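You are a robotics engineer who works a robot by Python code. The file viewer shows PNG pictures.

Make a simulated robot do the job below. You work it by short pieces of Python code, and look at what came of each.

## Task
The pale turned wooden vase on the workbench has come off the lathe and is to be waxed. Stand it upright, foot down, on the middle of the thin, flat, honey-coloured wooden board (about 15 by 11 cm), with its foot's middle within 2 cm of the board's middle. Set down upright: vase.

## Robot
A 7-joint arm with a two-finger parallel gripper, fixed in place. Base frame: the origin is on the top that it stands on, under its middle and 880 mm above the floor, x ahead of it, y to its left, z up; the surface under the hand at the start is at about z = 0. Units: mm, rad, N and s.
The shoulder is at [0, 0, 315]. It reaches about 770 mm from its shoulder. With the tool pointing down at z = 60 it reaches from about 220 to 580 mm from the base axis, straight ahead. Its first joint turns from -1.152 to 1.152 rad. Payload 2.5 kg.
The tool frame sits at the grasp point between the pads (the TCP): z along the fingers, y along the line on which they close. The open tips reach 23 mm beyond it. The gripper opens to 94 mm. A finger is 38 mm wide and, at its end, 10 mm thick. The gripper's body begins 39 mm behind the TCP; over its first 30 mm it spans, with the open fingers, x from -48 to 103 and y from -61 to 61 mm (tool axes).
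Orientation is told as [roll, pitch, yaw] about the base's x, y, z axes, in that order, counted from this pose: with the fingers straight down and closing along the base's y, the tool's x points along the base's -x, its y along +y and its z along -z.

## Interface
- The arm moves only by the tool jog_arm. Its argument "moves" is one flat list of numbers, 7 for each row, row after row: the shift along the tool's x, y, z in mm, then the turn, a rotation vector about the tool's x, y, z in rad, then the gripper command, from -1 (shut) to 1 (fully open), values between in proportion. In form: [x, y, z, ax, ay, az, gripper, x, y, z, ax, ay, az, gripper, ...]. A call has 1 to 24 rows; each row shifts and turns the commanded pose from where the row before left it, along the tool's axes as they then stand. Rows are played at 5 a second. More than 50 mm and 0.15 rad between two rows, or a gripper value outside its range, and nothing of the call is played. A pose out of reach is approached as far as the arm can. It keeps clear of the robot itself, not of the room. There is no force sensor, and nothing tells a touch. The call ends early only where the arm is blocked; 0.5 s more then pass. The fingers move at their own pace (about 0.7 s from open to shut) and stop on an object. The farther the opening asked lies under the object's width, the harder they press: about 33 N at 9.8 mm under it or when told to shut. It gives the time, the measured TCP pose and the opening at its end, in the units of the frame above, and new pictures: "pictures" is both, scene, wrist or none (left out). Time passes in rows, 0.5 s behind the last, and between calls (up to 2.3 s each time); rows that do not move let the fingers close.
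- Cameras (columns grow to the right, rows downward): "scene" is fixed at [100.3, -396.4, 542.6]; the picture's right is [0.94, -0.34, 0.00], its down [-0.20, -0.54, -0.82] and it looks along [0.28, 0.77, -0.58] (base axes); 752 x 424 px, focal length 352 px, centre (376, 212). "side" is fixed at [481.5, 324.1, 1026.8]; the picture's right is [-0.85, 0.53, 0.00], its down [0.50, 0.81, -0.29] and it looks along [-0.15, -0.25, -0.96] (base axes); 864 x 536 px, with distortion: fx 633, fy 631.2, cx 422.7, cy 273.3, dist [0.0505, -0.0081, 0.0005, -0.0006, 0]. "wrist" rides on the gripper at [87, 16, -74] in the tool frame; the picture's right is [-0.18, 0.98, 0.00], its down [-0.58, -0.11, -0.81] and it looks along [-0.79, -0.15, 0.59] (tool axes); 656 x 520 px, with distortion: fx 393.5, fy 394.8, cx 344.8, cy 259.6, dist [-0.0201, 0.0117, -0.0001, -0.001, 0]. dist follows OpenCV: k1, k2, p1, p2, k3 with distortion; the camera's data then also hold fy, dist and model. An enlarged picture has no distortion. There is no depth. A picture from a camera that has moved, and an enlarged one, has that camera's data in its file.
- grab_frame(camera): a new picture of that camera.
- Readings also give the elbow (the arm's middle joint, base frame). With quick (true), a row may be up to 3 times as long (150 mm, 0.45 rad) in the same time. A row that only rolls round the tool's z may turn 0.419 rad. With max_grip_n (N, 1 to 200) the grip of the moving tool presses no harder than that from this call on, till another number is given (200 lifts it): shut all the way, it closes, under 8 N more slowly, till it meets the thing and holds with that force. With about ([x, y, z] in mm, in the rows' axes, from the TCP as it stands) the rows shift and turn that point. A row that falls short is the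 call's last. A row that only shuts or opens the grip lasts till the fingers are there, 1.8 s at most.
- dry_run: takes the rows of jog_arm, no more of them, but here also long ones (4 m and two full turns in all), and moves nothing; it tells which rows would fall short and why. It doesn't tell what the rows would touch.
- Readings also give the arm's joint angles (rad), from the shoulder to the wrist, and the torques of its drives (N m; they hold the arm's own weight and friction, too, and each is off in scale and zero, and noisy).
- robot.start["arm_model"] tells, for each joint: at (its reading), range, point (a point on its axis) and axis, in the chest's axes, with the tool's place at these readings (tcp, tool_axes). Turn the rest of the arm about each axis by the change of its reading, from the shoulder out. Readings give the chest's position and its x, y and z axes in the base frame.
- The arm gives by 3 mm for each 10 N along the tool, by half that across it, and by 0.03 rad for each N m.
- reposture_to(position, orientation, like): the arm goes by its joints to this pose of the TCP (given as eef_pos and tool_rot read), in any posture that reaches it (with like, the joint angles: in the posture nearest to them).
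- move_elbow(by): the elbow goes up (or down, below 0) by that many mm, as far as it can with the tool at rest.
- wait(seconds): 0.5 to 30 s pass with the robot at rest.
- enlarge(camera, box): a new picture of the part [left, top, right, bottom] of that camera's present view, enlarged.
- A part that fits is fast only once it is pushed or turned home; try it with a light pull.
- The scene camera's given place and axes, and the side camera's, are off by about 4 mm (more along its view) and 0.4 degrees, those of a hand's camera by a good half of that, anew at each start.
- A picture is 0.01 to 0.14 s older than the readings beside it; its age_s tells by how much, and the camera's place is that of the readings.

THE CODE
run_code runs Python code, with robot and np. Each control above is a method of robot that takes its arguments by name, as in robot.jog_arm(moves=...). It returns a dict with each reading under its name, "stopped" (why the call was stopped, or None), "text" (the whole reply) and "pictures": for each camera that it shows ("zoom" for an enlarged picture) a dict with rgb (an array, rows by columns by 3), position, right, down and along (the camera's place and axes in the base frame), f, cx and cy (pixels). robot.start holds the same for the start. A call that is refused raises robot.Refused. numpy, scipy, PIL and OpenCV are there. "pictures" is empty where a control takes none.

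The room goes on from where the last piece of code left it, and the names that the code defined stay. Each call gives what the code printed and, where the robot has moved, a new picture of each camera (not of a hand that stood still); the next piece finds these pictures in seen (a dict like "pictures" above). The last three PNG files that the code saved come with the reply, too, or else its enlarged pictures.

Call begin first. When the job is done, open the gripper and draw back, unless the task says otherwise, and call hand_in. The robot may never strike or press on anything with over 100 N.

Request:
begin()

```text
The code runs in /workdir/runs/start0.
t: 0.0
eef_pos: [399.2, -45.0, 280.3]
tool_rot: [0.0, -0.001, -0.001]
width: 94.1
joint angles: [0.089, 0.363, -0.031, 1.763, 0.014, 1.018, -0.126]
joint torques: [-1.01, -8.51, -1.48, -4.65, 0.17, 0.08, 0.01]
elbow: [131.8, -14.5, 587.0]
chest position: [0.7, -0.5, 314.6]
chest axes: [[1.0, 0.0004, 0.0], [-0.0004, 1.0, 0.0], [0.0, 0.0, 1.0]]
at 0 s; pictures: scene, wrist, side
```

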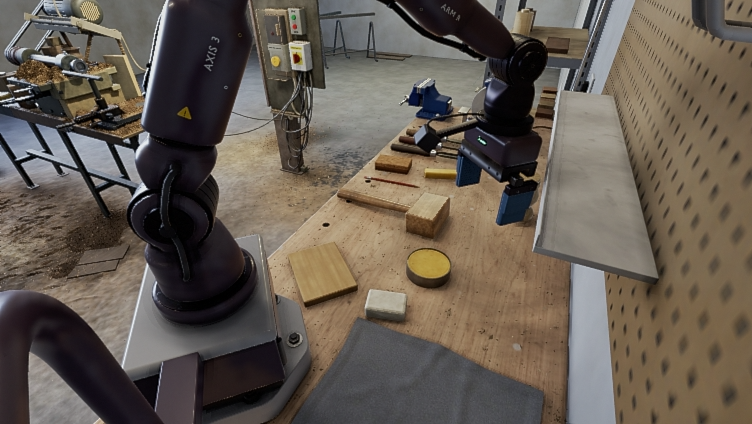

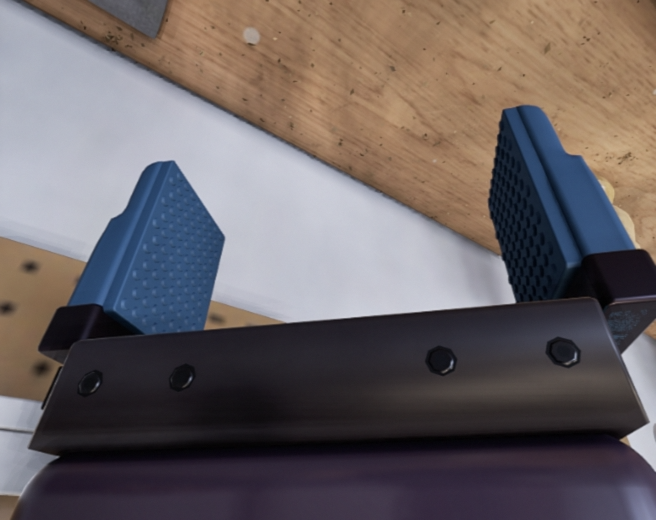

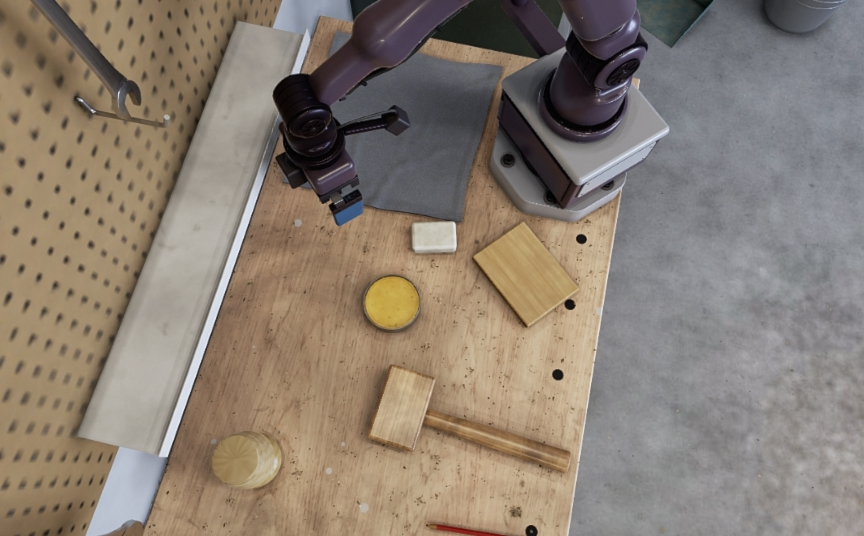

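```python
import pprint
print({k:v for k,v in robot.start.items() if k not in('pictures','text')})
for c,p in robot.start['pictures'].items():
    print(c,{k:v for k,v in p.items() if k!='rgb'})
a=robot.enlarge(camera='side',box=[180,390,320,520])
b=robot.enlarge(camera='scene',box=[440,110,600,260])
c=robot.enlarge(camera='side',box=[440,200,620,350])
print({k:v for k,v in a['pictures']['zoom'].items() if k!='rgb'})
```

```text
{'stopped': None, 't': 0.0, 'eef_pos': [399.2, -45.0, 280.3], 'tool_rot': [0.0, -0.001, -0.001], 'width': 94.1, 'joint angles': [0.089, 0.363, -0.031, 1.763, 0.014, 1.018, -0.126], 'joint torques': [-1.01, -8.51, -1.48, -4.65, 0.17, 0.08, 0.01], 'elbow': [131.8, -14.5, 587.0], 'chest position': [0.7, -0.5, 314.6], 'chest axes': [[1.0, 0.0004, 0.0], [-0.0004, 1.0, 0.0], [0.0, 0.0, 1.0]], 'arm_model': {'at': [0.08919, 0.3625, -0.03142, 1.76243, 0.01309, 1.01683, -0.12584], 'range': [[-1.11701, 1.11701], [-1.46608, 2.05949], [-2.56563, 2.56563], [0.03491, 2.56563], [-2.86234, 2.86234], [-2.00713, 2.00713], [-3.00197, 3.00197]], 'point': [[0.0, 0.0, -115.0], [0.0, 0.0, 0.0], [31.8, -2.8, 84.2], [131.3, -12.6, 270.8], [226.7, -24.3, 243.6], [398.8, -46.0, 136.3], [398.8, -46.0, 72.3]], 'axis': [[0.0, 0.0, -1.0], [0.089, 0.996, 0.0], [0.3532, -0.0316, 0.935], [0.1182, 0.9929, -0.0112], [0.8438, -0.1064, -0.5261], [0.1251, 0.9921, 0.0], [0.0, 0.0, -1.0]], 'slides': [False, False, False, False, False, False, False], 'tcp': [398.8, -45.9, -34.7], 'tool_axes': [[-1.0, -0.0004, 0.0], [-0.0004, 1.0, 0.0], [0.0, 0.0, -1.0]]}}
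scene {'position': array([ 100.3, -396.4,  542.6]), 'right': array([ 0.9408, -0.339 ,  0.    ]), 'down': array([-0.1963, -0.5446, -0.8154]), 'along': array([ 0.2765,  0.7671, -0.5789]), 'f': 351.5, 'cx': 376.0, 'cy': 212.0, 'age_s': 0.043}
wrist {'position': array([312.2, -30. , 354.4]), 'right': array([1.836e-01, 9.829e-01, 8.000e-04]), 'down': array([ 0.5828, -0.1096,  0.8052]), 'along': array([ 0.7916, -0.1474, -0.593 ]), 'f': 393.5, 'cx': 344.8, 'cy': 259.6, 'fy': 394.8, 'dist': array([-0.0201,  0.0117, -0.0001, -0.001 ,  0.    ]), 'model': 'radial', 'age_s': 0.026}
side {'position': array([ 481.5,  324.1, 1026.8]), 'right': array([-0.8506,  0.5258,  0.    ]), 'down': array([ 0.5025,  0.813 , -0.2941]), 'along': array([-0.1547, -0.2502, -0.9558]), 'f': 633.0, 'cx': 422.7, 'cy': 273.3, 'fy': 631.2, 'dist': array([ 0.0505, -0.0081,  0.0005, -0.0006,  0.    ]), 'model': 'radial', 'age_s': 0.021}
{'position': array([ 481.5,  324.1, 1026.8]), 'right': array([-0.8506,  0.5258,  0.    ]), 'down': array([ 0.5025,  0.813 , -0.2941]), 'along': array([-0.1547, -0.2502, -0.9558]), 'f': 2633.3, 'cx': 1143.3, 'cy': -482.2, 'age_s': 0.021}
at 0 s; pictures: 002_zoom.png, 003_zoom.png, 004_zoom.png
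```

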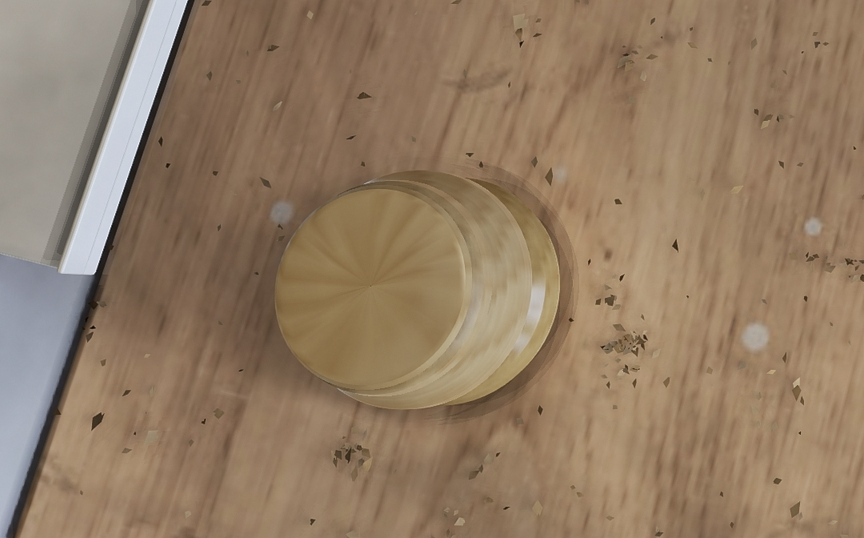

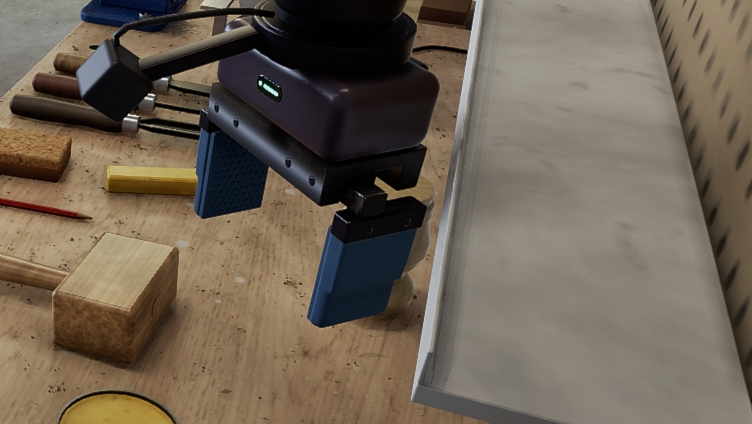

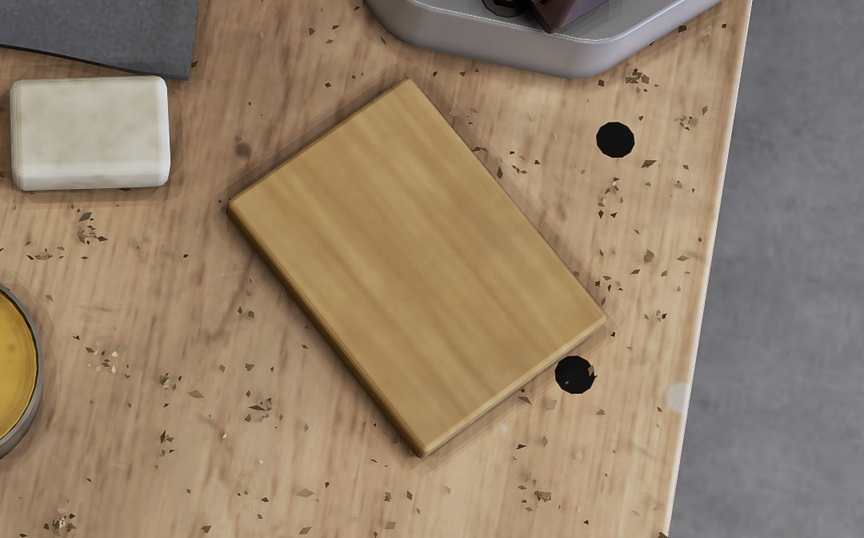

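```python
import cv2
from scipy.spatial.transform import Rotation as Rot
from PIL import Image
np.set_printoptions(precision=3,suppress=True)
def ray(p,u,v):
    fx=p['f'];fy=p.get('fy',fx)
    if 'dist' in p:
        K=np.array([[fx,0,p['cx']],[0,fy,p['cy']],[0,0,1.]])
        x,y=cv2.undistortPoints(np.array([[[u,v]]],float),K,np.array(p['dist']))[0,0]
    else: x=(u-p['cx'])/fx;y=(v-p['cy'])/fy
    d=x*np.array(p['right'])+y*np.array(p['down'])+np.array(p['along'])
    return np.array(p['position']),d/np.linalg.norm(d)
def onz(p,u,v,z=0):
    o,d=ray(p,u,v);return o+d*(z-o[2])/d[2]
def proj(p,X):
    X=np.atleast_2d(X)-p['position']
    c=np.stack([X@p['right'],X@p['down'],X@p['along']],1)
    fx=p['f'];fy=p.get('fy',fx)
    K=np.array([[fx,0,p['cx']],[0,fy,p['cy']],[0,0,1.]])
    return cv2.projectPoints(c,np.zeros(3),np.zeros(3),K,np.array(p.get('dist',np.zeros(5))))[0][:,0]
def tri(*rs):
    A=np.zeros((3,3));b=np.zeros(3)
    for o,d in rs:
        M=np.eye(3)-np.outer(d,d);A+=M;b+=M@o
    X=np.linalg.solve(A,b)
    return X,[np.linalg.norm(np.cross(X-o,d)) for o,d in rs]
P0=robot.start['pictures'];sd=P0['side'];sc=P0['scene']
zv=a['pictures']['zoom'];zb=c['pictures']['zoom']
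print('board')
for s1,s2 in [((524,222),(334,242)),((473,257),(356,286)),((528,326),None),((579,288),(288,255))]:
    print(onz(sd,*s1,0))
for uv in [(288,255),(334,242),(357,286),(304,303)]: print('sc',onz(sc,*uv,0))
print('shelf',tri(ray(sd,238,21),ray(sc,658,281)),tri(ray(sd,78,434),ray(sc,612,96)),tri(ray(sd,308,32),ray(sc,533,250)),tri(ray(sd,166,456),ray(sc,560,92)))
print('tin',tri(ray(sd,391,302),ray(sc,428,263)))
print('soap',tri(ray(sd,434,236),ray(sc,386,301)))
print('dot',tri(ray(sd,298,223),ray(sc,517,347)))
print('hole',tri(ray(sd,558,375),ray(sc,325,225)))
for z in (0,-50,-100,-150): print(z,onz(zv,445,295,z),onz(zv,370,287,z+130))
```

```text
board
[116.306  68.307   0.   ]
[226.746  75.666   0.   ]
[215.341 224.481   0.   ]
[105.475 215.454   0.   ]
sc [113.853 231.508   0.   ]
sc [223.574 240.441   0.   ]
sc [233.549  88.517   0.   ]
sc [122.945  81.327   0.   ]
shelf (array([ 391.661, -281.592,  324.806]), [np.float64(0.9909982750015334), np.float64(0.9909982750015922)]) (array([771.321, 100.656, 328.319]), [np.float64(0.9348126336986864), np.float64(0.9348126336984977)]) (array([ 320.801, -216.394,  326.344]), [np.float64(1.445225312042563), np.float64(1.4452253120426033)]) (array([706.007, 168.18 , 323.58 ]), [np.float64(2.0965852494438484), np.float64(2.096585249444105)])
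tin (array([388.501,  76.86 ,  24.964]), [np.float64(0.8155453158532158), np.float64(0.8155453158530621)])
soap (array([268.109,  14.607,  21.833]), [np.float64(0.3717797240982094), np.float64(0.3717797240982354)])
dot (array([ 452.183, -138.196,   -1.961]), [np.float64(1.3459697626173115), np.float64(1.3459697626173384)])
hole (array([219.313, 316.295,  -2.711]), [np.float64(0.19482251214907637), np.float64(0.1948225121490393)])
0 [697.35  176.688   0.   ] [689.726 180.222 130.   ]
-50 [707.861 169.51  -50.   ] [701.335 172.2    80.   ]
-100 [ 718.372  162.331 -100.   ] [712.945 164.179  30.   ]
-150 [ 728.883  155.153 -150.   ] [724.554 156.157 -20.   ]
at 0 s; pictures: none, as the robot has not moved
```

```python
R0=np.diag([-1.,1,-1])
def Rof(rpy): return Rot.from_euler('xyz',rpy).as_matrix()@R0
def rpyof(R): return Rot.from_matrix(R@R0.T).as_euler('xyz')
AM=robot.start['arm_model'];q0=np.array(AM['at']);PT=np.array(AM['point']);AX=np.array(AM['axis']);AX/=np.linalg.norm(AX,axis=1)[:,None]
RNG=np.array(AM['range']);CH=np.array(robot.start['chest position'])
def fk(q,full=False):
    R=np.eye(3);t=np.zeros(3);pts=[];axs=[]
    for i in range(7):
        pts.append(R@PT[i]+t+CH);axs.append(R@AX[i])
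        Ri=Rot.from_rotvec(AX[i]*(q[i]-q0[i])).as_matrix()
        t=t+R@(PT[i]-Ri@PT[i]);R=R@Ri
    p=R@np.array(AM['tcp'])+t+CH;Rt=R@np.array(AM['tool_axes']).T
    return (p,Rt,np.array(pts),np.array(axs)) if full else (p,Rt)
print(fk(q0)); print(fk(np.zeros(7),True))
S={'r':robot.start,'g':1.0}
def cur():
    r=S['r'];return np.array(r['eef_pos']),Rof(r['tool_rot'])
def show(r):
    print({k:r.get(k) for k in ('stopped','t','eef_pos','tool_rot','width','joint angles','joint torques','elbow')})
def rows_to(p0,R0_,p1,R1,g,step=25,astep=0.1):
    rv=Rot.from_matrix(R0_.T@R1).as_rotvec()
    n=max(1,int(np.ceil(max(np.linalg.norm(p1-p0)/step,np.linalg.norm(rv)/astep))))
    rows=[];R=R0_.copy()
    for i in range(n):
        rows.append(list(R.T@((p1-p0)/n))+list(rv/n)+[g]);R=R@Rot.from_rotvec(rv/n).as_matrix()
    return rows
def play(rows,pictures=None,**kw):
    for i in range(0,len(rows),24):
        k=dict(kw)
        if pictures and i+24>=len(rows):k['pictures']=pictures
        r=robot.jog_arm(moves=[float(x) for row in rows[i:i+24] for x in row],**k);S['r']=r
        if r['stopped']: print('STOPPED',r['text']);break
    return r
def go(p,R=None,g=None,step=25,astep=0.1,dry=False,**kw):
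    p0,Rc=cur()
    if R is None:R=Rc
    if g is None:g=S['g']
    rows=rows_to(p0,Rc,np.array(p,float),R,g,step,astep)
    if dry: print(robot.dry_run(moves=[float(x) for row in rows[:24] for x in row])['text']);return
    S['g']=g
    r=play(rows,**kw);show(r);return r
go([340,20,282],dry=True)
r=go([340,20,282])
r=go([340,130,282],Rof([0,0,0.35]))
z1=robot.enlarge(camera='scene',box=[480,140,580,250])
```

```text
(array([399.5, -46.4, 279.9]), array([[-1., -0.,  0.],
       [-0.,  1.,  0.],
       [ 0.,  0., -1.]]))
(array([   0.598,   -0.417, 1085.592]), array([[ 1., -0.,  0.],
       [ 0.,  1.,  0.],
       [-0., -0.,  1.]]), array([[  0.7  ,  -0.5  , 199.6  ],
       [  0.7  ,  -0.5  , 314.6  ],
       [  0.69 ,  -0.459, 404.648],
       [ 28.014,  -0.504, 614.575],
       [  0.585,  -0.536, 710.625],
       [  0.592,  -0.525, 914.592],
       [  0.595,  -0.522, 978.592]]), array([[ 0.,  0., -1.],
       [-0.,  1.,  0.],
       [ 0., -0.,  1.],
       [-0.,  1., -0.],
       [ 0.,  0.,  1.],
       [-0.,  1., -0.],
       [ 0.,  0.,  1.]]))
every row is in reach
{'stopped': None, 't': 1.3, 'eef_pos': [338.0, 19.0, 281.5], 'tool_rot': [-0.001, -0.003, 0.001], 'width': 94.1, 'joint angles': [-0.038, 0.175, 0.019, 2.021, -0.005, 0.944, 0.059], 'joint torques': [-0.58, -6.32, -1.4, -4.78, 0.27, 0.16, -0.02], 'elbow': [79.5, 4.0, 607.7]}
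{'stopped': None, 't': 2.8, 'eef_pos': [340.5, 129.3, 281.5], 'tool_rot': [0.003, 0.007, 0.347], 'width': 94.1, 'joint angles': [-0.216, 0.257, 0.169, 1.915, -0.047, 0.983, 0.059], 'joint torques': [-1.23, -7.14, -0.95, -4.58, 0.19, -0.01, 0.06], 'elbow': [98.7, 27.1, 599.4]}
at 3 s; pictures: scene, wrist, side, 008_zoom.png
```

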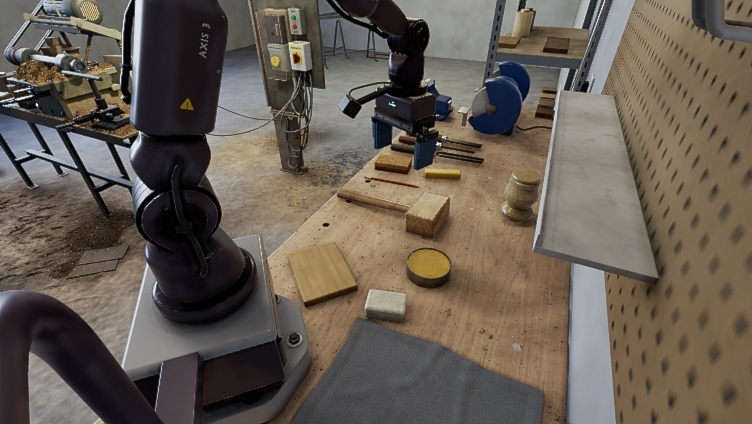

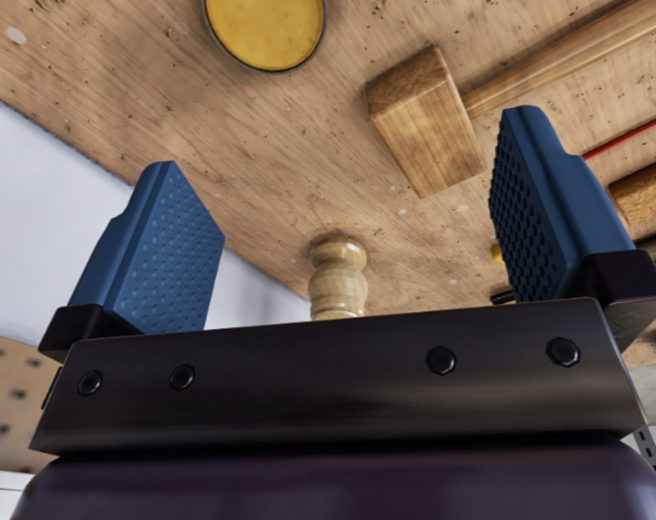

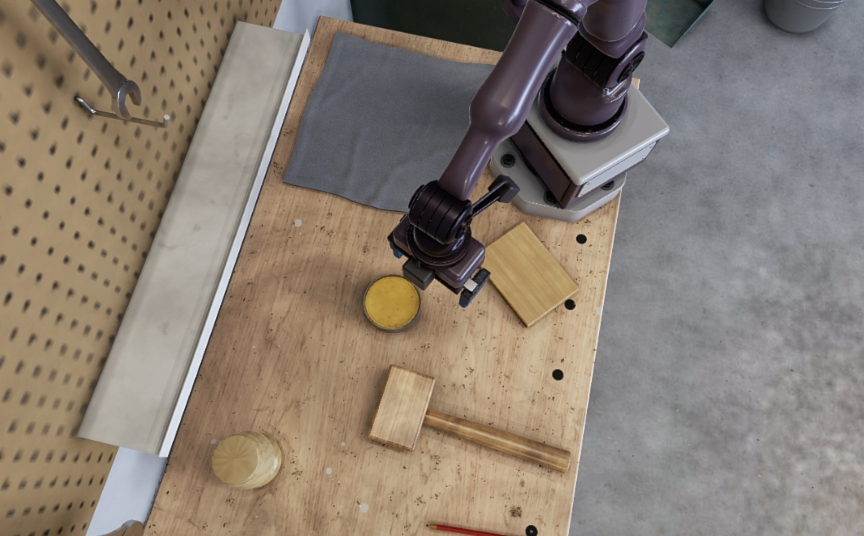

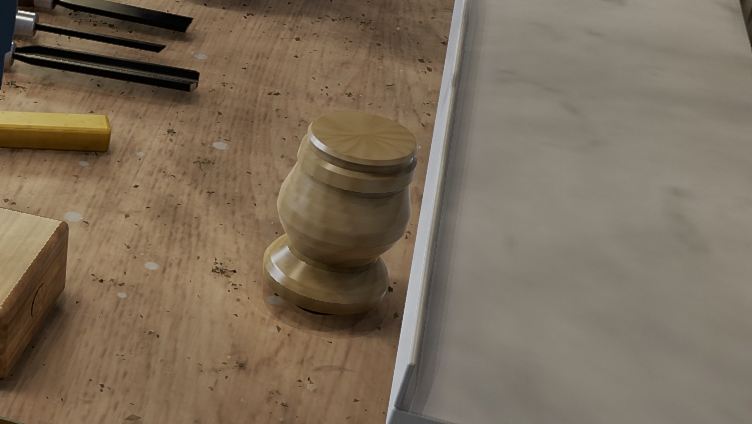

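```python
r=go([500,160,200],Rof([0,-0.55,0.25]))
w=robot.grab_frame(camera='wrist')['pictures']['wrist']
print(proj(w,[[697,177,0],[697,177,120]]))
```

```text
{'stopped': None, 't': 4.9, 'eef_pos': [500.6, 160.9, 201.6], 'tool_rot': [-0.001, -0.555, 0.253], 'width': 94.1, 'joint angles': [-0.312, 0.649, 0.014, 1.695, -0.185, 0.248, 0.234], 'joint torques': [-1.25, -11.18, -1.32, -4.92, 0.06, -0.42, -0.02], 'elbow': [191.7, 63.2, 539.3]}
[[319.299  30.536]
 [332.669 170.742]]
at 5 s; pictures: scene, wrist, side
```

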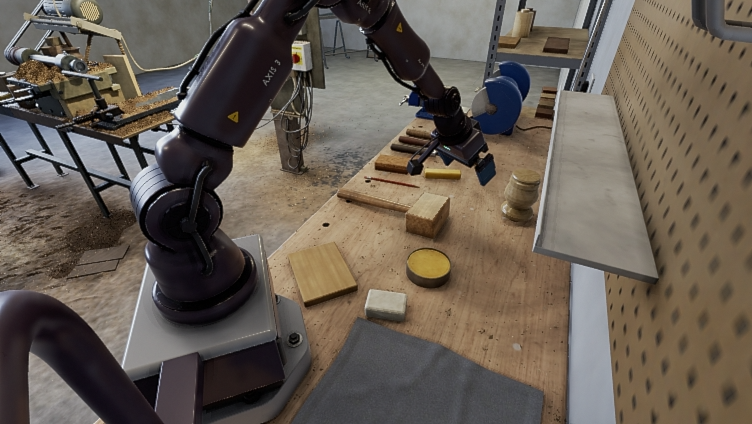

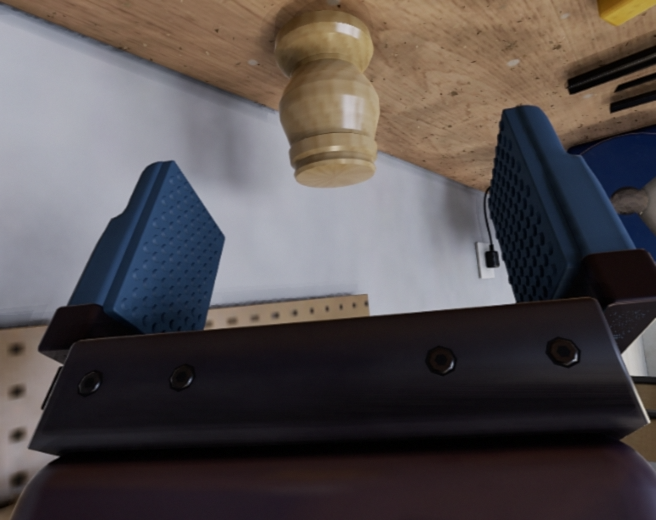

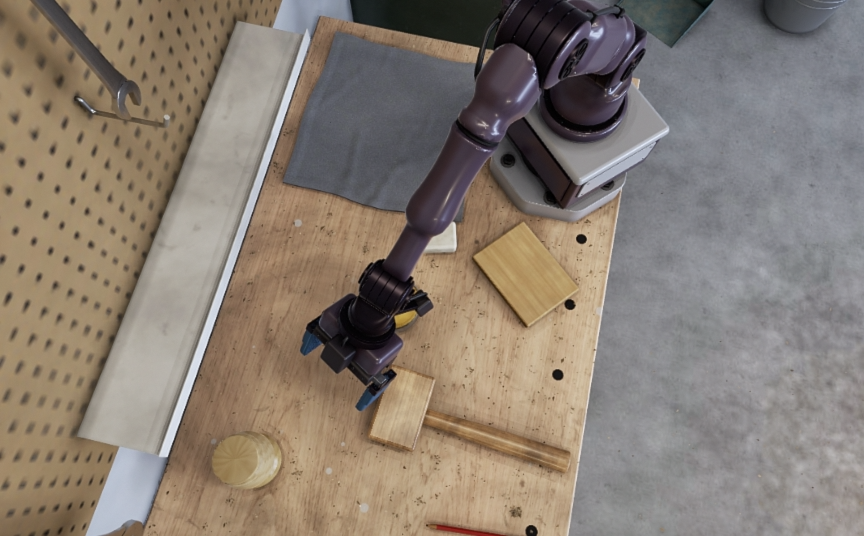

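```python
zw=robot.enlarge(camera='wrist',box=[200,0,460,206])['pictures']['zoom']
zs=robot.enlarge(camera='scene',box=[470,160,570,230])['pictures']['zoom']
print({k:v for k,v in zw.items() if k!='rgb'})
zs1=z1['pictures']['zoom']
print('top',tri(ray(zv,370,287),ray(zs1,361,138)))
```

```text
{'position': array([390.3, 148.4, 218.8]), 'right': array([-0.093,  0.991,  0.095]), 'down': array([ 0.096, -0.086,  0.992]), 'along': array([ 0.991,  0.102, -0.087]), 'f': 985.7, 'cx': 364.5, 'cy': 653.9, 'age_s': 0.021}
top (array([691.901, 178.679, 122.969]), [np.float64(0.6574237226793502), np.float64(0.6574237226793757)])
at 5 s; pictures: 013_zoom.png, 014_zoom.png
```

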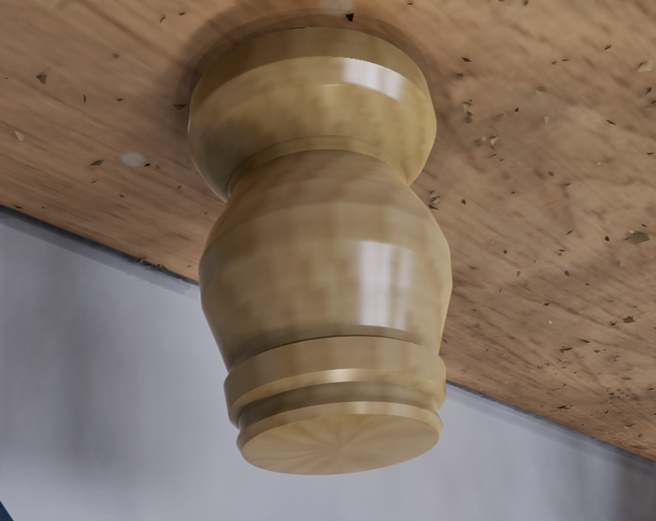

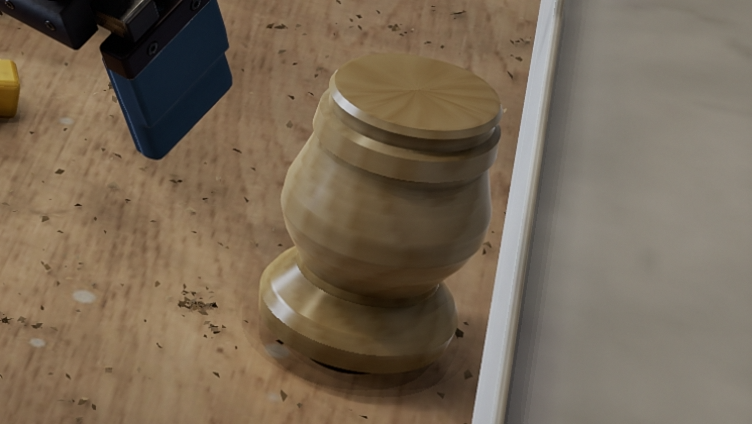

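```python
print('top',tri(ray(zv,370,287),ray(zs,416,93),ray(zw,340,444)))
print(tri(ray(zv,370,287),ray(zw,340,444)),tri(ray(zs,416,93),ray(zw,340,444)))
def ring(c,r,z,n=72):
    t=np.linspace(0,2*np.pi,n);return np.stack([c[0]+r*np.cos(t),c[1]+r*np.sin(t),z+0*t],1)
def axdist(p,u,v,c):
    o,d=ray(p,u,v);t=((np.array(c[:2])-o[:2])@d[:2])/(d[:2]@d[:2]);X=o+t*d
    return np.linalg.norm(X[:2]-c[:2]),X[2]
VC=tri(ray(zs,416,93),ray(zw,340,444))[0]
for l,rr in [((189,135),(436,128)),((226,203),(411,187)),((199,275),(452,270)),((229,368),(439,352)),((223,385),(446,372)),((227,410),(446,395)),((239,426),(436,413)),((236,442),(442,425))]:
    print(np.round(axdist(zw,*l,VC),1),np.round(axdist(zw,*rr,VC),1))
def overlay(p,curves,name,col=(255,0,0)):
    im=np.ascontiguousarray(p['rgb'].copy())
    for cv in curves:
        uv=proj(p,cv);cv2.polylines(im,[np.round(uv*16).astype(np.int32)],False,col,1,cv2.LINE_AA,4)
    Image.fromarray(im).save(name)
prof=[(40,0),(42,14),(30,32),(40,70),(33,98),(34,110),(31,123)]
overlay(zw,[ring(VC,r_,z_) for r_,z_ in prof],'o1.png')
overlay(zs,[ring(VC,r_,z_) for r_,z_ in prof],'o2.png')
```

```text
top (array([691.88 , 178.256, 125.039]), [np.float64(1.4870959228911669), np.float64(1.1371626078717172), np.float64(0.651097300996825)])
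(array([690.869, 178.715, 125.786]), [np.float64(0.8310836256505656), np.float64(0.8310836256505089)]) (array([693.116, 177.965, 124.908]), [np.float64(0.3995578779652162), np.float64(0.3995578779651497)])
[38.8 21.6] [40.6 27.2]
[29.  44.1] [30.7 44.7]
[39.4 68.3] [40.8 74.6]
[32.5 98.7] [ 34.1 100. ]
[ 34.8 104.2] [ 35.6 106.8]
[ 34.2 112.3] [ 34.8 114.1]
[ 31.  117.5] [ 31.2 119.3]
[ 32.3 122.6] [ 32.6 123.4]
at 5 s; pictures: o1.png, o2.png
```

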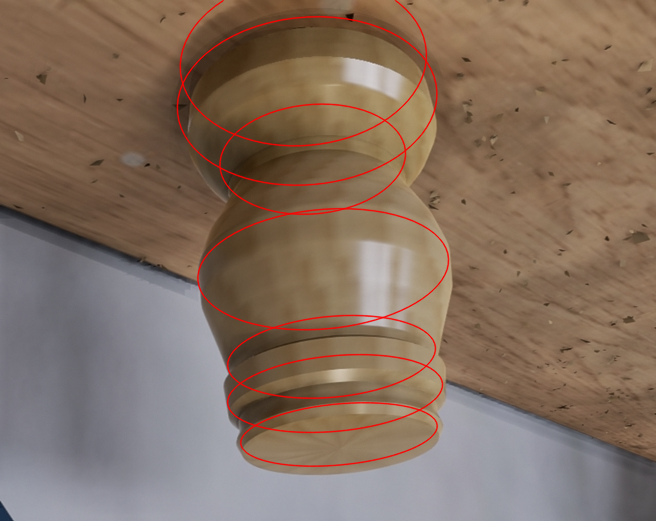

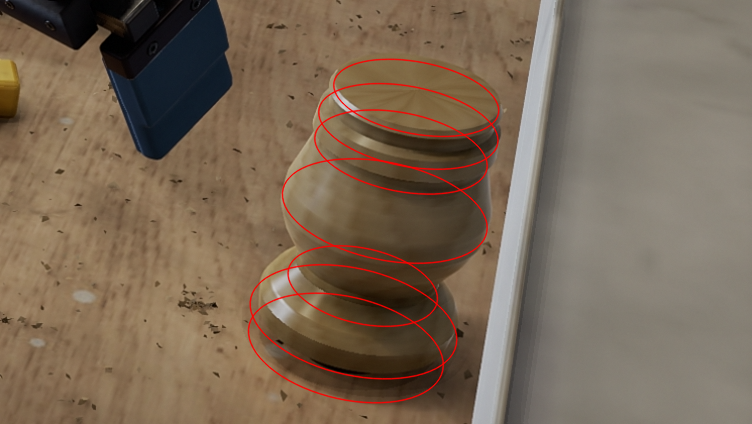

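```python
def ortho(p,z=0,x=(0,850),y=(-300,500),name='map.png',extra=()):
    xs=np.arange(x[1],x[0],-1.);ys=np.arange(y[1],y[0],-1.)
    X,Y=np.meshgrid(xs,ys,indexing='ij')
    uv=proj(p,np.stack([X.ravel(),Y.ravel(),np.full(X.size,z)],1)).reshape(*X.shape,2).astype(np.float32)
    im=cv2.remap(p['rgb'],uv[...,0],uv[...,1],cv2.INTER_LINEAR)
    for gx in range(-(-x[0]//100)*100,x[1],100):
        cv2.line(im,(0,x[1]-gx),(im.shape[1],x[1]-gx),(0,255,255),1);cv2.putText(im,'x%d'%gx,(2,x[1]-gx-2),0,0.4,(255,0,0))
    for gy in range(-(-y[0]//100)*100,y[1],100):
        cv2.line(im,(y[1]-gy,0),(y[1]-gy,im.shape[0]),(0,255,255),1);cv2.putText(im,'y%d'%gy,(y[1]-gy+2,12),0,0.4,(255,0,0))
    Image.fromarray(im).save(name)
ortho(sd)
zbs=robot.enlarge(camera='scene',box=[270,230,390,315])['pictures']['zoom']
Image.fromarray(zbs['rgb']).save('b.png')
```

```text
at 5 s; pictures: map.png, b.png
```

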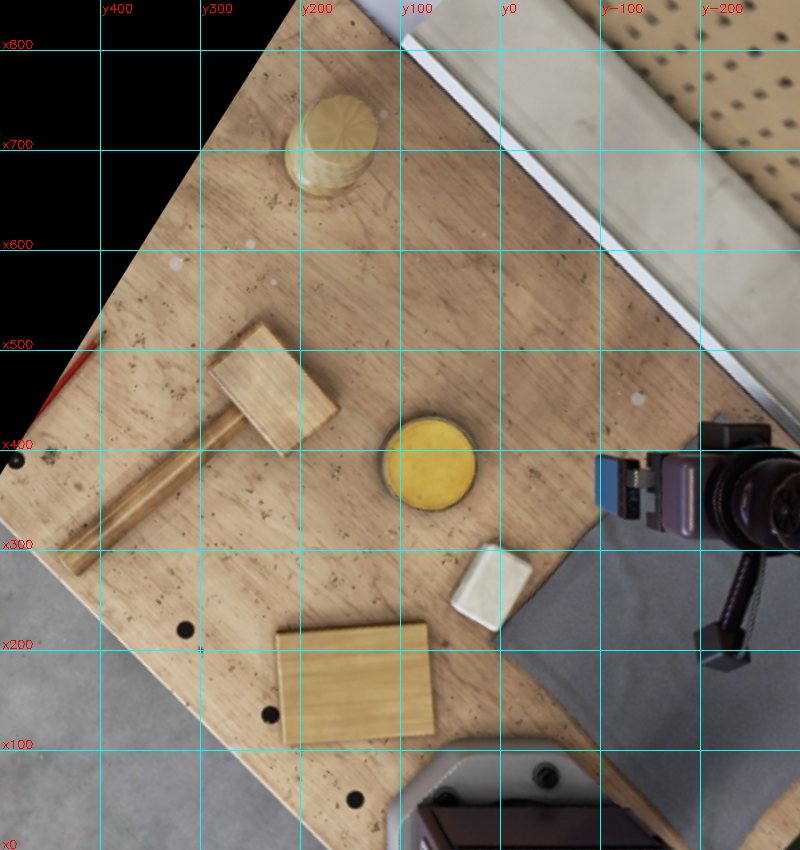

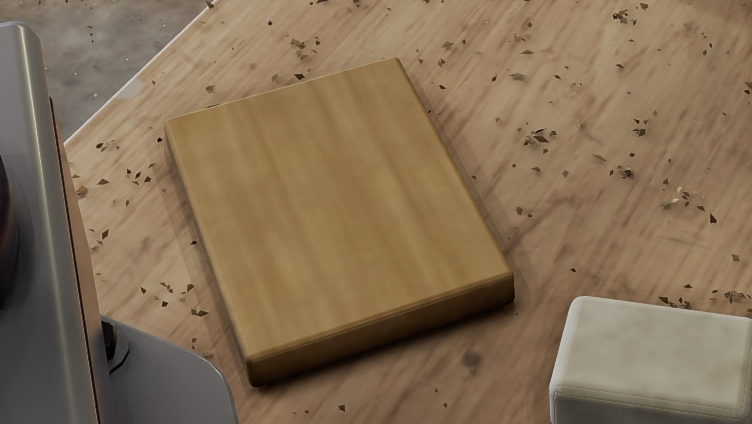

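```python
BC=[]
for u1,u2 in [((409,77),(246,361)),((228,204),(513,273)),((425,451),(398,57)),((607,319),(164,122))]:
    X,e=tri(ray(zb,*u1),ray(zbs,*u2));BC.append(X);print(X,e)
BC=np.array(BC);print(BC.mean(0))
from scipy.optimize import least_squares
def ik(p,R,qi):
    def f(q):
        pp,RR=fk(q);return np.r_[(pp-p),200*Rot.from_matrix(RR@R.T).as_rotvec(),0.5*(q-qi)]
    s=least_squares(f,np.clip(qi,RNG[:,0]+1e-3,RNG[:,1]-1e-3),bounds=(RNG[:,0],RNG[:,1]));return s.x,np.linalg.norm(s.fun[:6])
def Rt(yaw,tilt): return Rof([0,-tilt,yaw])   # tilt>0: fingers point toward yaw direction; camera on the opposite side
d2r=np.pi/180
q=np.array(S['r']['joint angles'])
yawL=-60*d2r
for n,p,R in [('g1',[689,177,116],Rt(.252,60*d2r)),('lay',[336,161,43],Rt(yawL,-30*d2r)),('g2',[288,243,43],Rt(yawL,35*d2r)),('up',[290,200,180],Rt(yawL,-55*d2r)),('place',[173,150,120],Rt(0,-55*d2r))]:
    q,e=ik(np.array(p,float),R,q);print(n,q,round(e,2),fk(q,True)[2][[3,5]].round())
G=np.array([692.5,178,114.]);R1=Rt(.252,60*d2r)
pre=G-90*R1[:,2];print(pre)
go(pre,R1,dry=True)
r=go(pre,R1)
```

```text
[122.245  70.385  14.385] [np.float64(0.35231917775810384), np.float64(0.3523191777581559)]
[231.442  78.572  14.638] [np.float64(0.5262555973158565), np.float64(0.5262555973158926)]
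[220.613 225.271  14.937] [np.float64(1.2483466733548525), np.float64(1.2483466733549644)]
[112.269 218.251  13.67 ] [np.float64(0.624874246353823), np.float64(0.6248742463538399)]
[171.642 148.12   14.407]
g1 [-0.27   1.37  -0.044  0.8   -0.181 -0.076  0.222] 0.0 [[290.  78. 348.]
 [546. 140. 202.]]
lay [0.02  0.99  0.298 1.84  0.456 0.571 0.803] 0.0 [[266.   2. 457.]
 [379.  87. 191.]]
g2 [-1.117  1.025 -0.216  1.751 -0.546  0.74   2.498] 0.01 [[124. 240. 447.]
 [239. 328. 183.]]
up [ 0.689  1.209  1.194  2.003 -0.203  0.773  1.484] 0.0 [[ 236. -162.  411.]
 [ 360.   79.  278.]]
place [ 0.43   1.303  1.055  2.043 -0.523  1.279  1.067] 0.0 [[ 277. -101.  381.]
 [ 313.  150.  218.]]
[617.019 158.566 159.   ]
every row is in reach
{'stopped': None, 't': 6.3, 'eef_pos': [616.9, 158.9, 158.6], 'tool_rot': [0.003, -1.049, 0.256], 'width': 94.1, 'joint angles': [-0.337, 1.018, -0.134, 1.405, -0.15, -0.328, 0.246], 'joint torques': [-1.43, -13.3, -2.36, -4.67, 0.33, -0.95, -0.03], 'elbow': [255.3, 84.3, 448.9]}
at 6 s; pictures: scene, wrist, side
```

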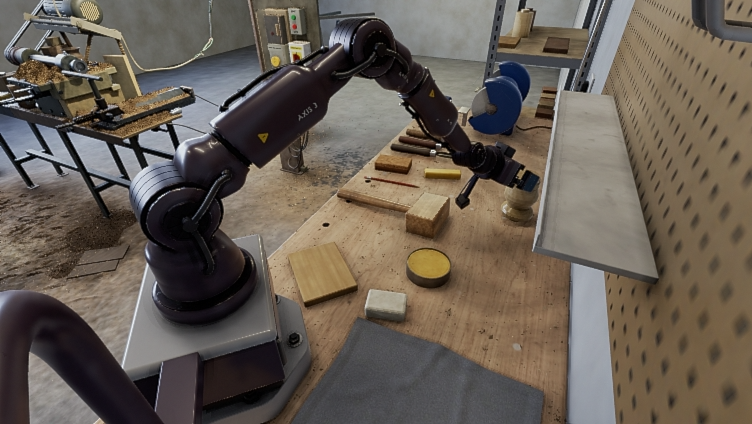

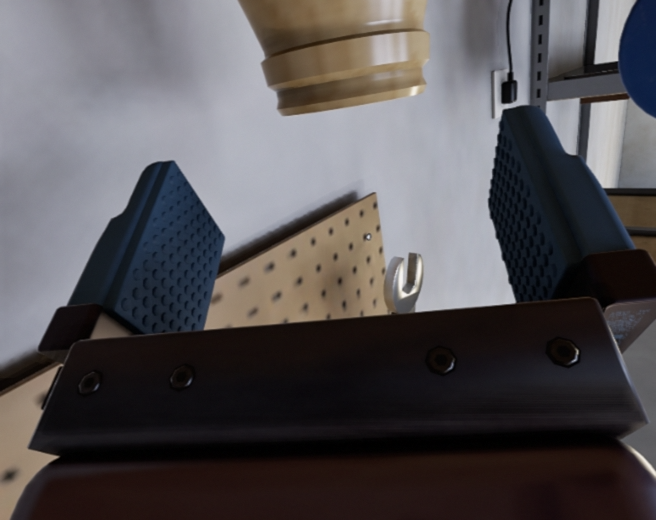

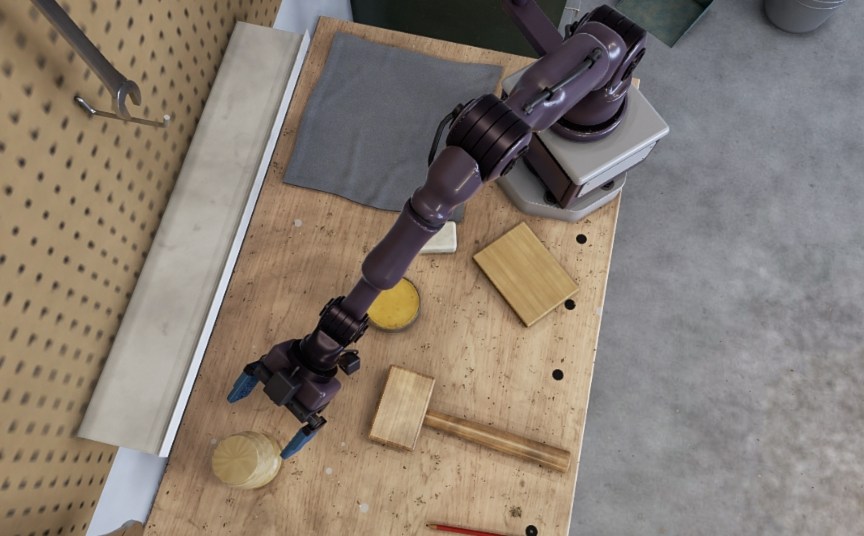

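```python
w=seen['wrist']
overlay(w,[ring(G,r_,z_) for r_,z_ in [(40,72),(33,99),(35,104),(35,113),(32,123)]],'o1.png')
for l,rr in [((261,62),(431,33)),((266,82),(430,58)),((277,108),(426,86))]:
    print(np.round(axdist(w,*l,G),1),np.round(axdist(w,*rr,G),1))
zz=robot.enlarge(camera='scene',box=[430,120,570,230])['pictures']['zoom'];Image.fromarray(zz['rgb']).save('z.png')
zz=robot.enlarge(camera='side',box=[190,330,390,500])['pictures']['zoom'];Image.fromarray(zz['rgb']).save('z2.png')
```

```text
[ 35.4 104.4] [ 36.1 105.2]
[ 35.2 112.1] [ 35.  114.2]
[ 33.  122.9] [ 32.6 124.5]
at 6 s; pictures: o1.png, z.png, z2.png
```

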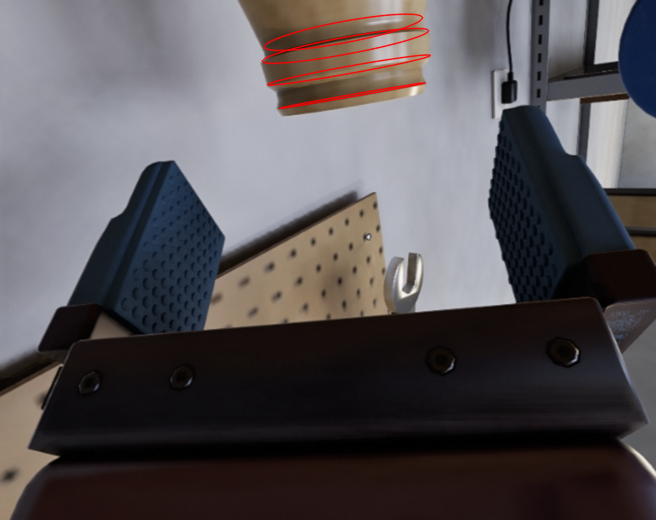

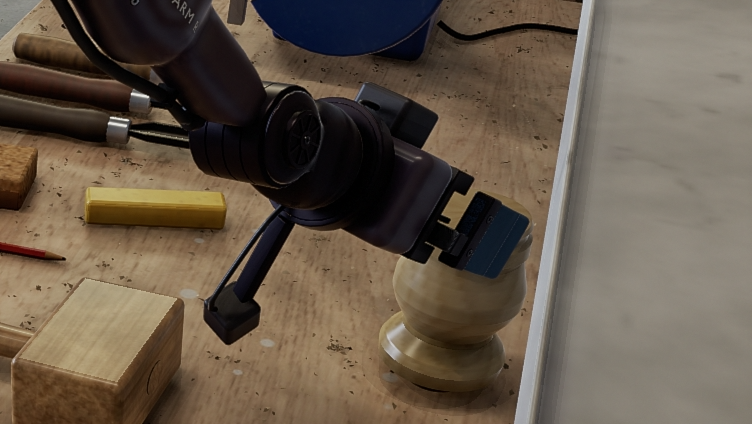

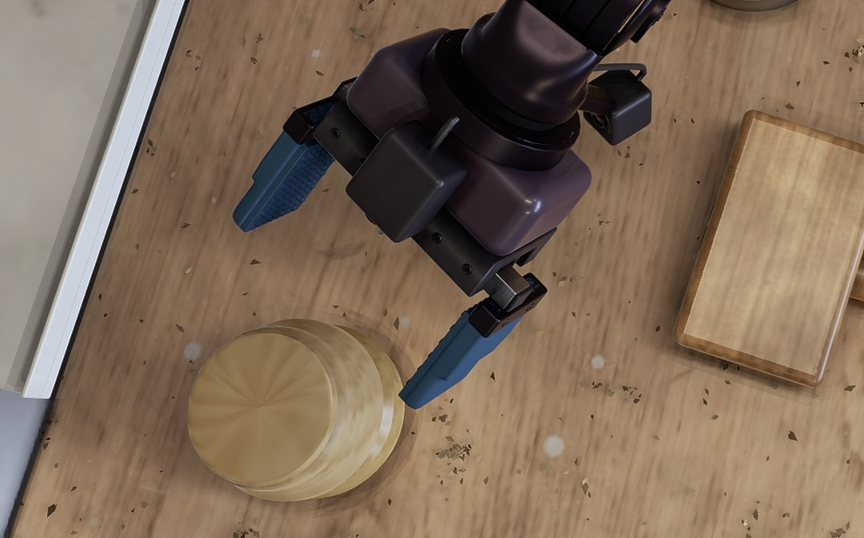

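```python
G=np.array([692.5,178,113.])
r=go(G-40*R1[:,2],R1,step=15)
r=go(G-4*R1[:,2],R1,step=8)
w=robot.grab_frame(camera='wrist')['pictures']['wrist']
overlay(w,[ring(G,r_,z_) for r_,z_ in [(40,72),(33,99),(35,104),(35,113),(32,123)]],'o1.png')
zz=robot.enlarge(camera='scene',box=[450,130,570,230])['pictures']['zoom'];Image.fromarray(zz['rgb']).save('z.png')
zz=robot.enlarge(camera='side',box=[180,370,360,520])['pictures']['zoom'];Image.fromarray(zz['rgb']).save('z2.png')
```

```text
{'stopped': None, 't': 7.5, 'eef_pos': [659.1, 168.1, 134.1], 'tool_rot': [-0.001, -1.045, 0.246], 'width': 94.1, 'joint angles': [-0.307, 1.204, -0.108, 1.093, -0.159, -0.202, 0.253], 'joint torques': [-0.99, -13.82, -2.01, -4.93, 0.23, -0.94, 0.0], 'elbow': [274.3, 84.3, 398.1]}
{'stopped': None, 't': 9.0, 'eef_pos': [690.6, 178.1, 113.0], 'tool_rot': [-0.002, -1.045, 0.248], 'width': 94.1, 'joint angles': [-0.276, 1.384, -0.059, 0.778, -0.188, -0.068, 0.248], 'joint torques': [-1.24, -14.81, -1.97, -5.33, 0.27, -0.93, 0.05], 'elbow': [290.9, 79.6, 346.9]}
at 9 s; pictures: scene, wrist, side, o1.png, z.png, z2.png
```

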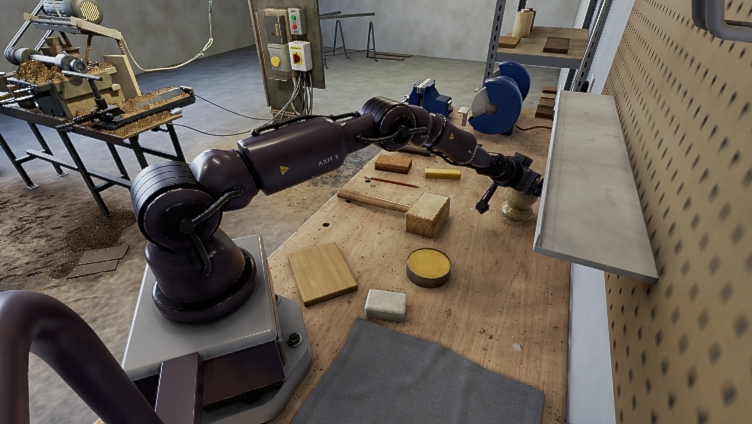

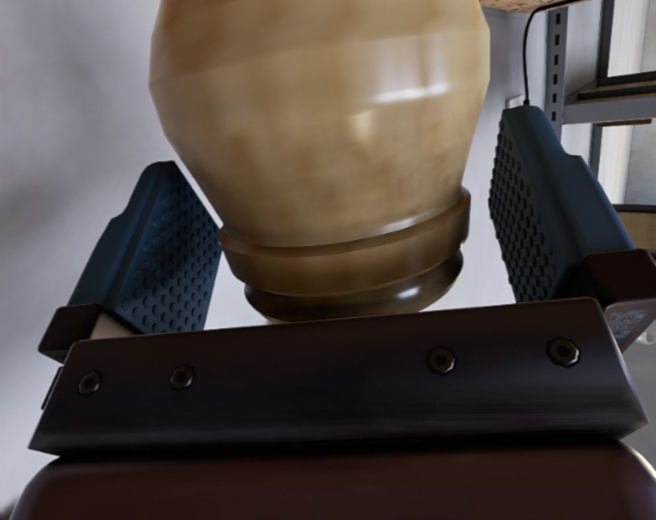

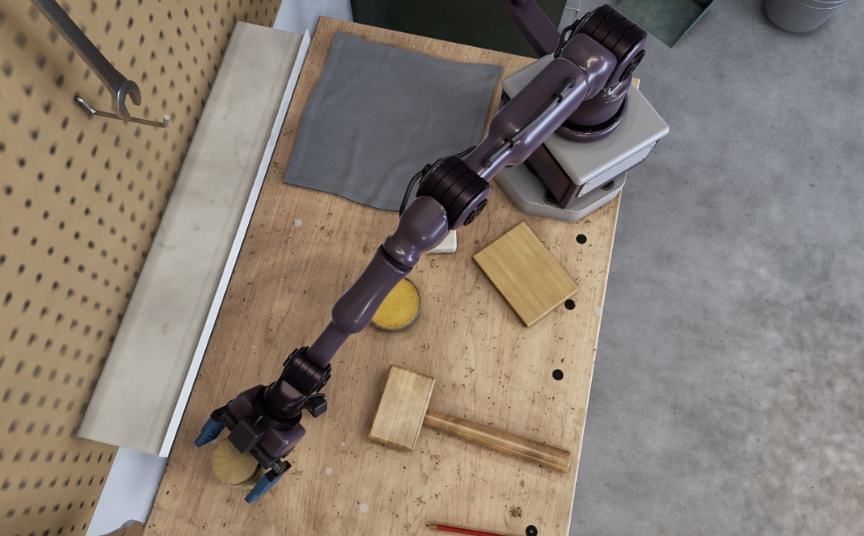

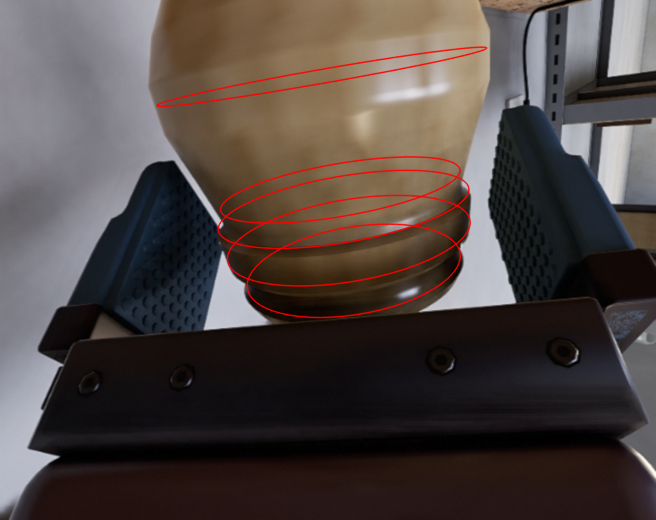

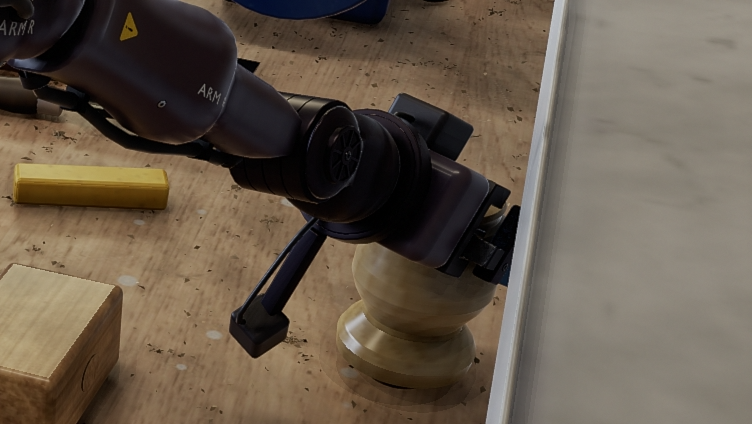

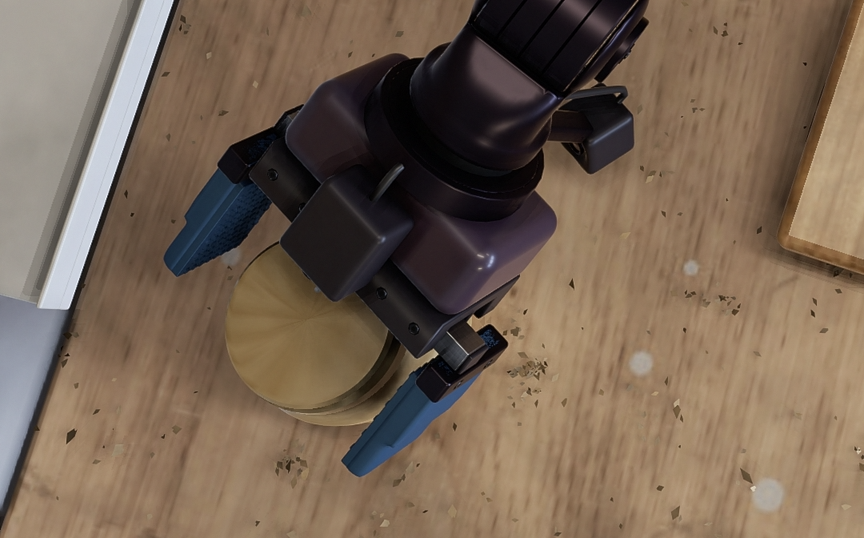

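```python
def gw(wd): return wd/94*2-1
def hold(g,n=3,**kw):
    S['g']=g;r=play([[0,0,0,0,0,0,g]]*n,**kw);show(r);return r
r=go([690,177.3,115],R1)
for wd in (80,73,68):
    r=hold(gw(wd),2)
r=hold(-1,3)
```

```text
{'stopped': None, 't': 9.6, 'eef_pos': [689.0, 176.7, 116.4], 'tool_rot': [-0.002, -1.044, 0.256], 'width': 94.1, 'joint angles': [-0.262, 1.372, -0.03, 0.794, -0.211, -0.072, 0.236], 'joint torques': [-0.81, -14.65, -1.55, -5.23, 0.19, -0.92, 0.02], 'elbow': [288.9, 76.2, 348.5]}
{'stopped': None, 't': 10.3, 'eef_pos': [689.0, 176.7, 116.5], 'tool_rot': [-0.002, -1.044, 0.256], 'width': 79.9, 'joint angles': [-0.262, 1.37, -0.03, 0.794, -0.211, -0.072, 0.236], 'joint torques': [-1.01, -14.33, -1.52, -5.57, 0.18, -0.85, 0.02], 'elbow': [288.9, 76.2, 348.5]}
{'stopped': None, 't': 11.1, 'eef_pos': [689.0, 177.0, 116.8], 'tool_rot': [0.002, -1.047, 0.255], 'width': 73.3, 'joint angles': [-0.262, 1.37, -0.028, 0.794, -0.211, -0.072, 0.236], 'joint torques': [-0.2, -13.99, -1.79, -5.11, 0.16, -0.69, -0.02], 'elbow': [288.9, 76.2, 348.5]}
{'stopped': None, 't': 11.9, 'eef_pos': [688.9, 177.0, 116.8], 'tool_rot': [0.003, -1.047, 0.253], 'width': 72.0, 'joint angles': [-0.26, 1.37, -0.028, 0.796, -0.211, -0.073, 0.236], 'joint torques': [-0.74, -14.02, -1.99, -5.48, 0.22, -0.74, 0.01], 'elbow': [292.3, 77.4, 349.1]}
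{'stopped': None, 't': 12.9, 'eef_pos': [689.0, 177.2, 116.7], 'tool_rot': [0.0, -1.047, 0.257], 'width': 71.4, 'joint angles': [-0.264, 1.37, -0.031, 0.796, -0.209, -0.073, 0.236], 'joint torques': [-0.73, -12.68, -1.65, -4.46, 0.21, -0.47, 0.05], 'elbow': [287.3, 77.6, 351.8]}
at 13 s; pictures: scene, wrist, side
```

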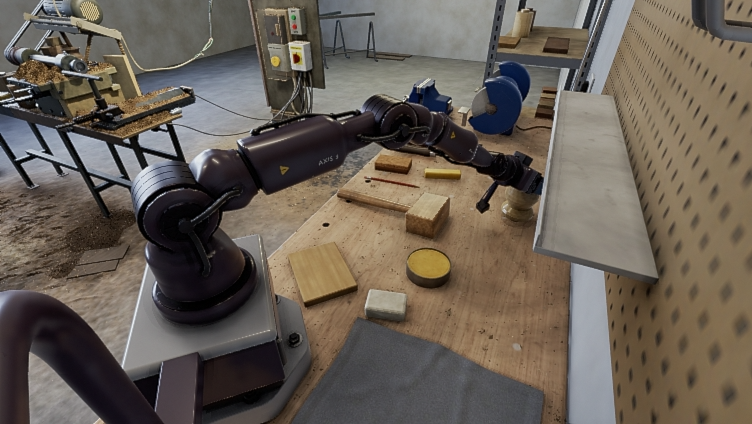

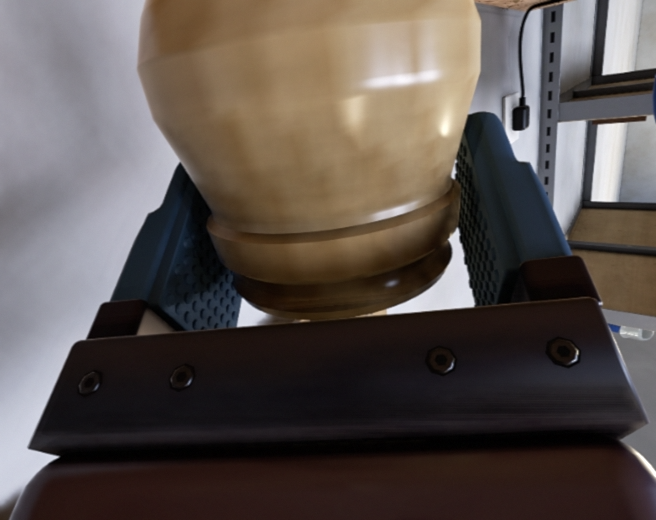

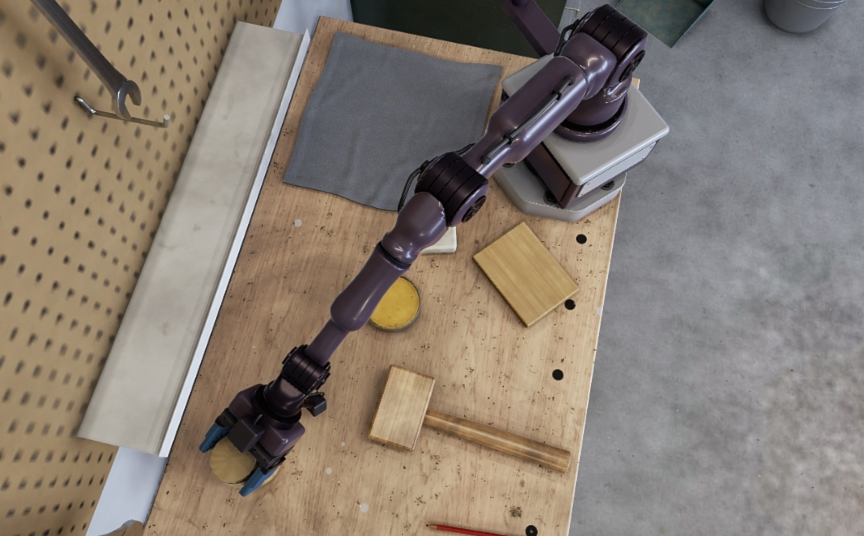

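```python
pG,RG=cur();wG=seen['wrist']
r=go(pG+[-4,-1,25],R1,step=6)
zz=robot.enlarge(camera='scene',box=[450,130,570,230])['pictures']['zoom'];Image.fromarray(zz['rgb']).save('z.png')
```

```text
{'stopped': None, 't': 14.3, 'eef_pos': [685.2, 174.0, 141.3], 'tool_rot': [0.002, -1.045, 0.254], 'width': 71.4, 'joint angles': [-0.257, 1.285, -0.023, 0.885, -0.215, -0.075, 0.23], 'joint torques': [-1.57, -16.46, -1.7, -6.52, 0.28, -1.38, 0.07], 'elbow': [284.7, 73.2, 373.4]}
at 14 s; pictures: scene, wrist, side, z.png
```

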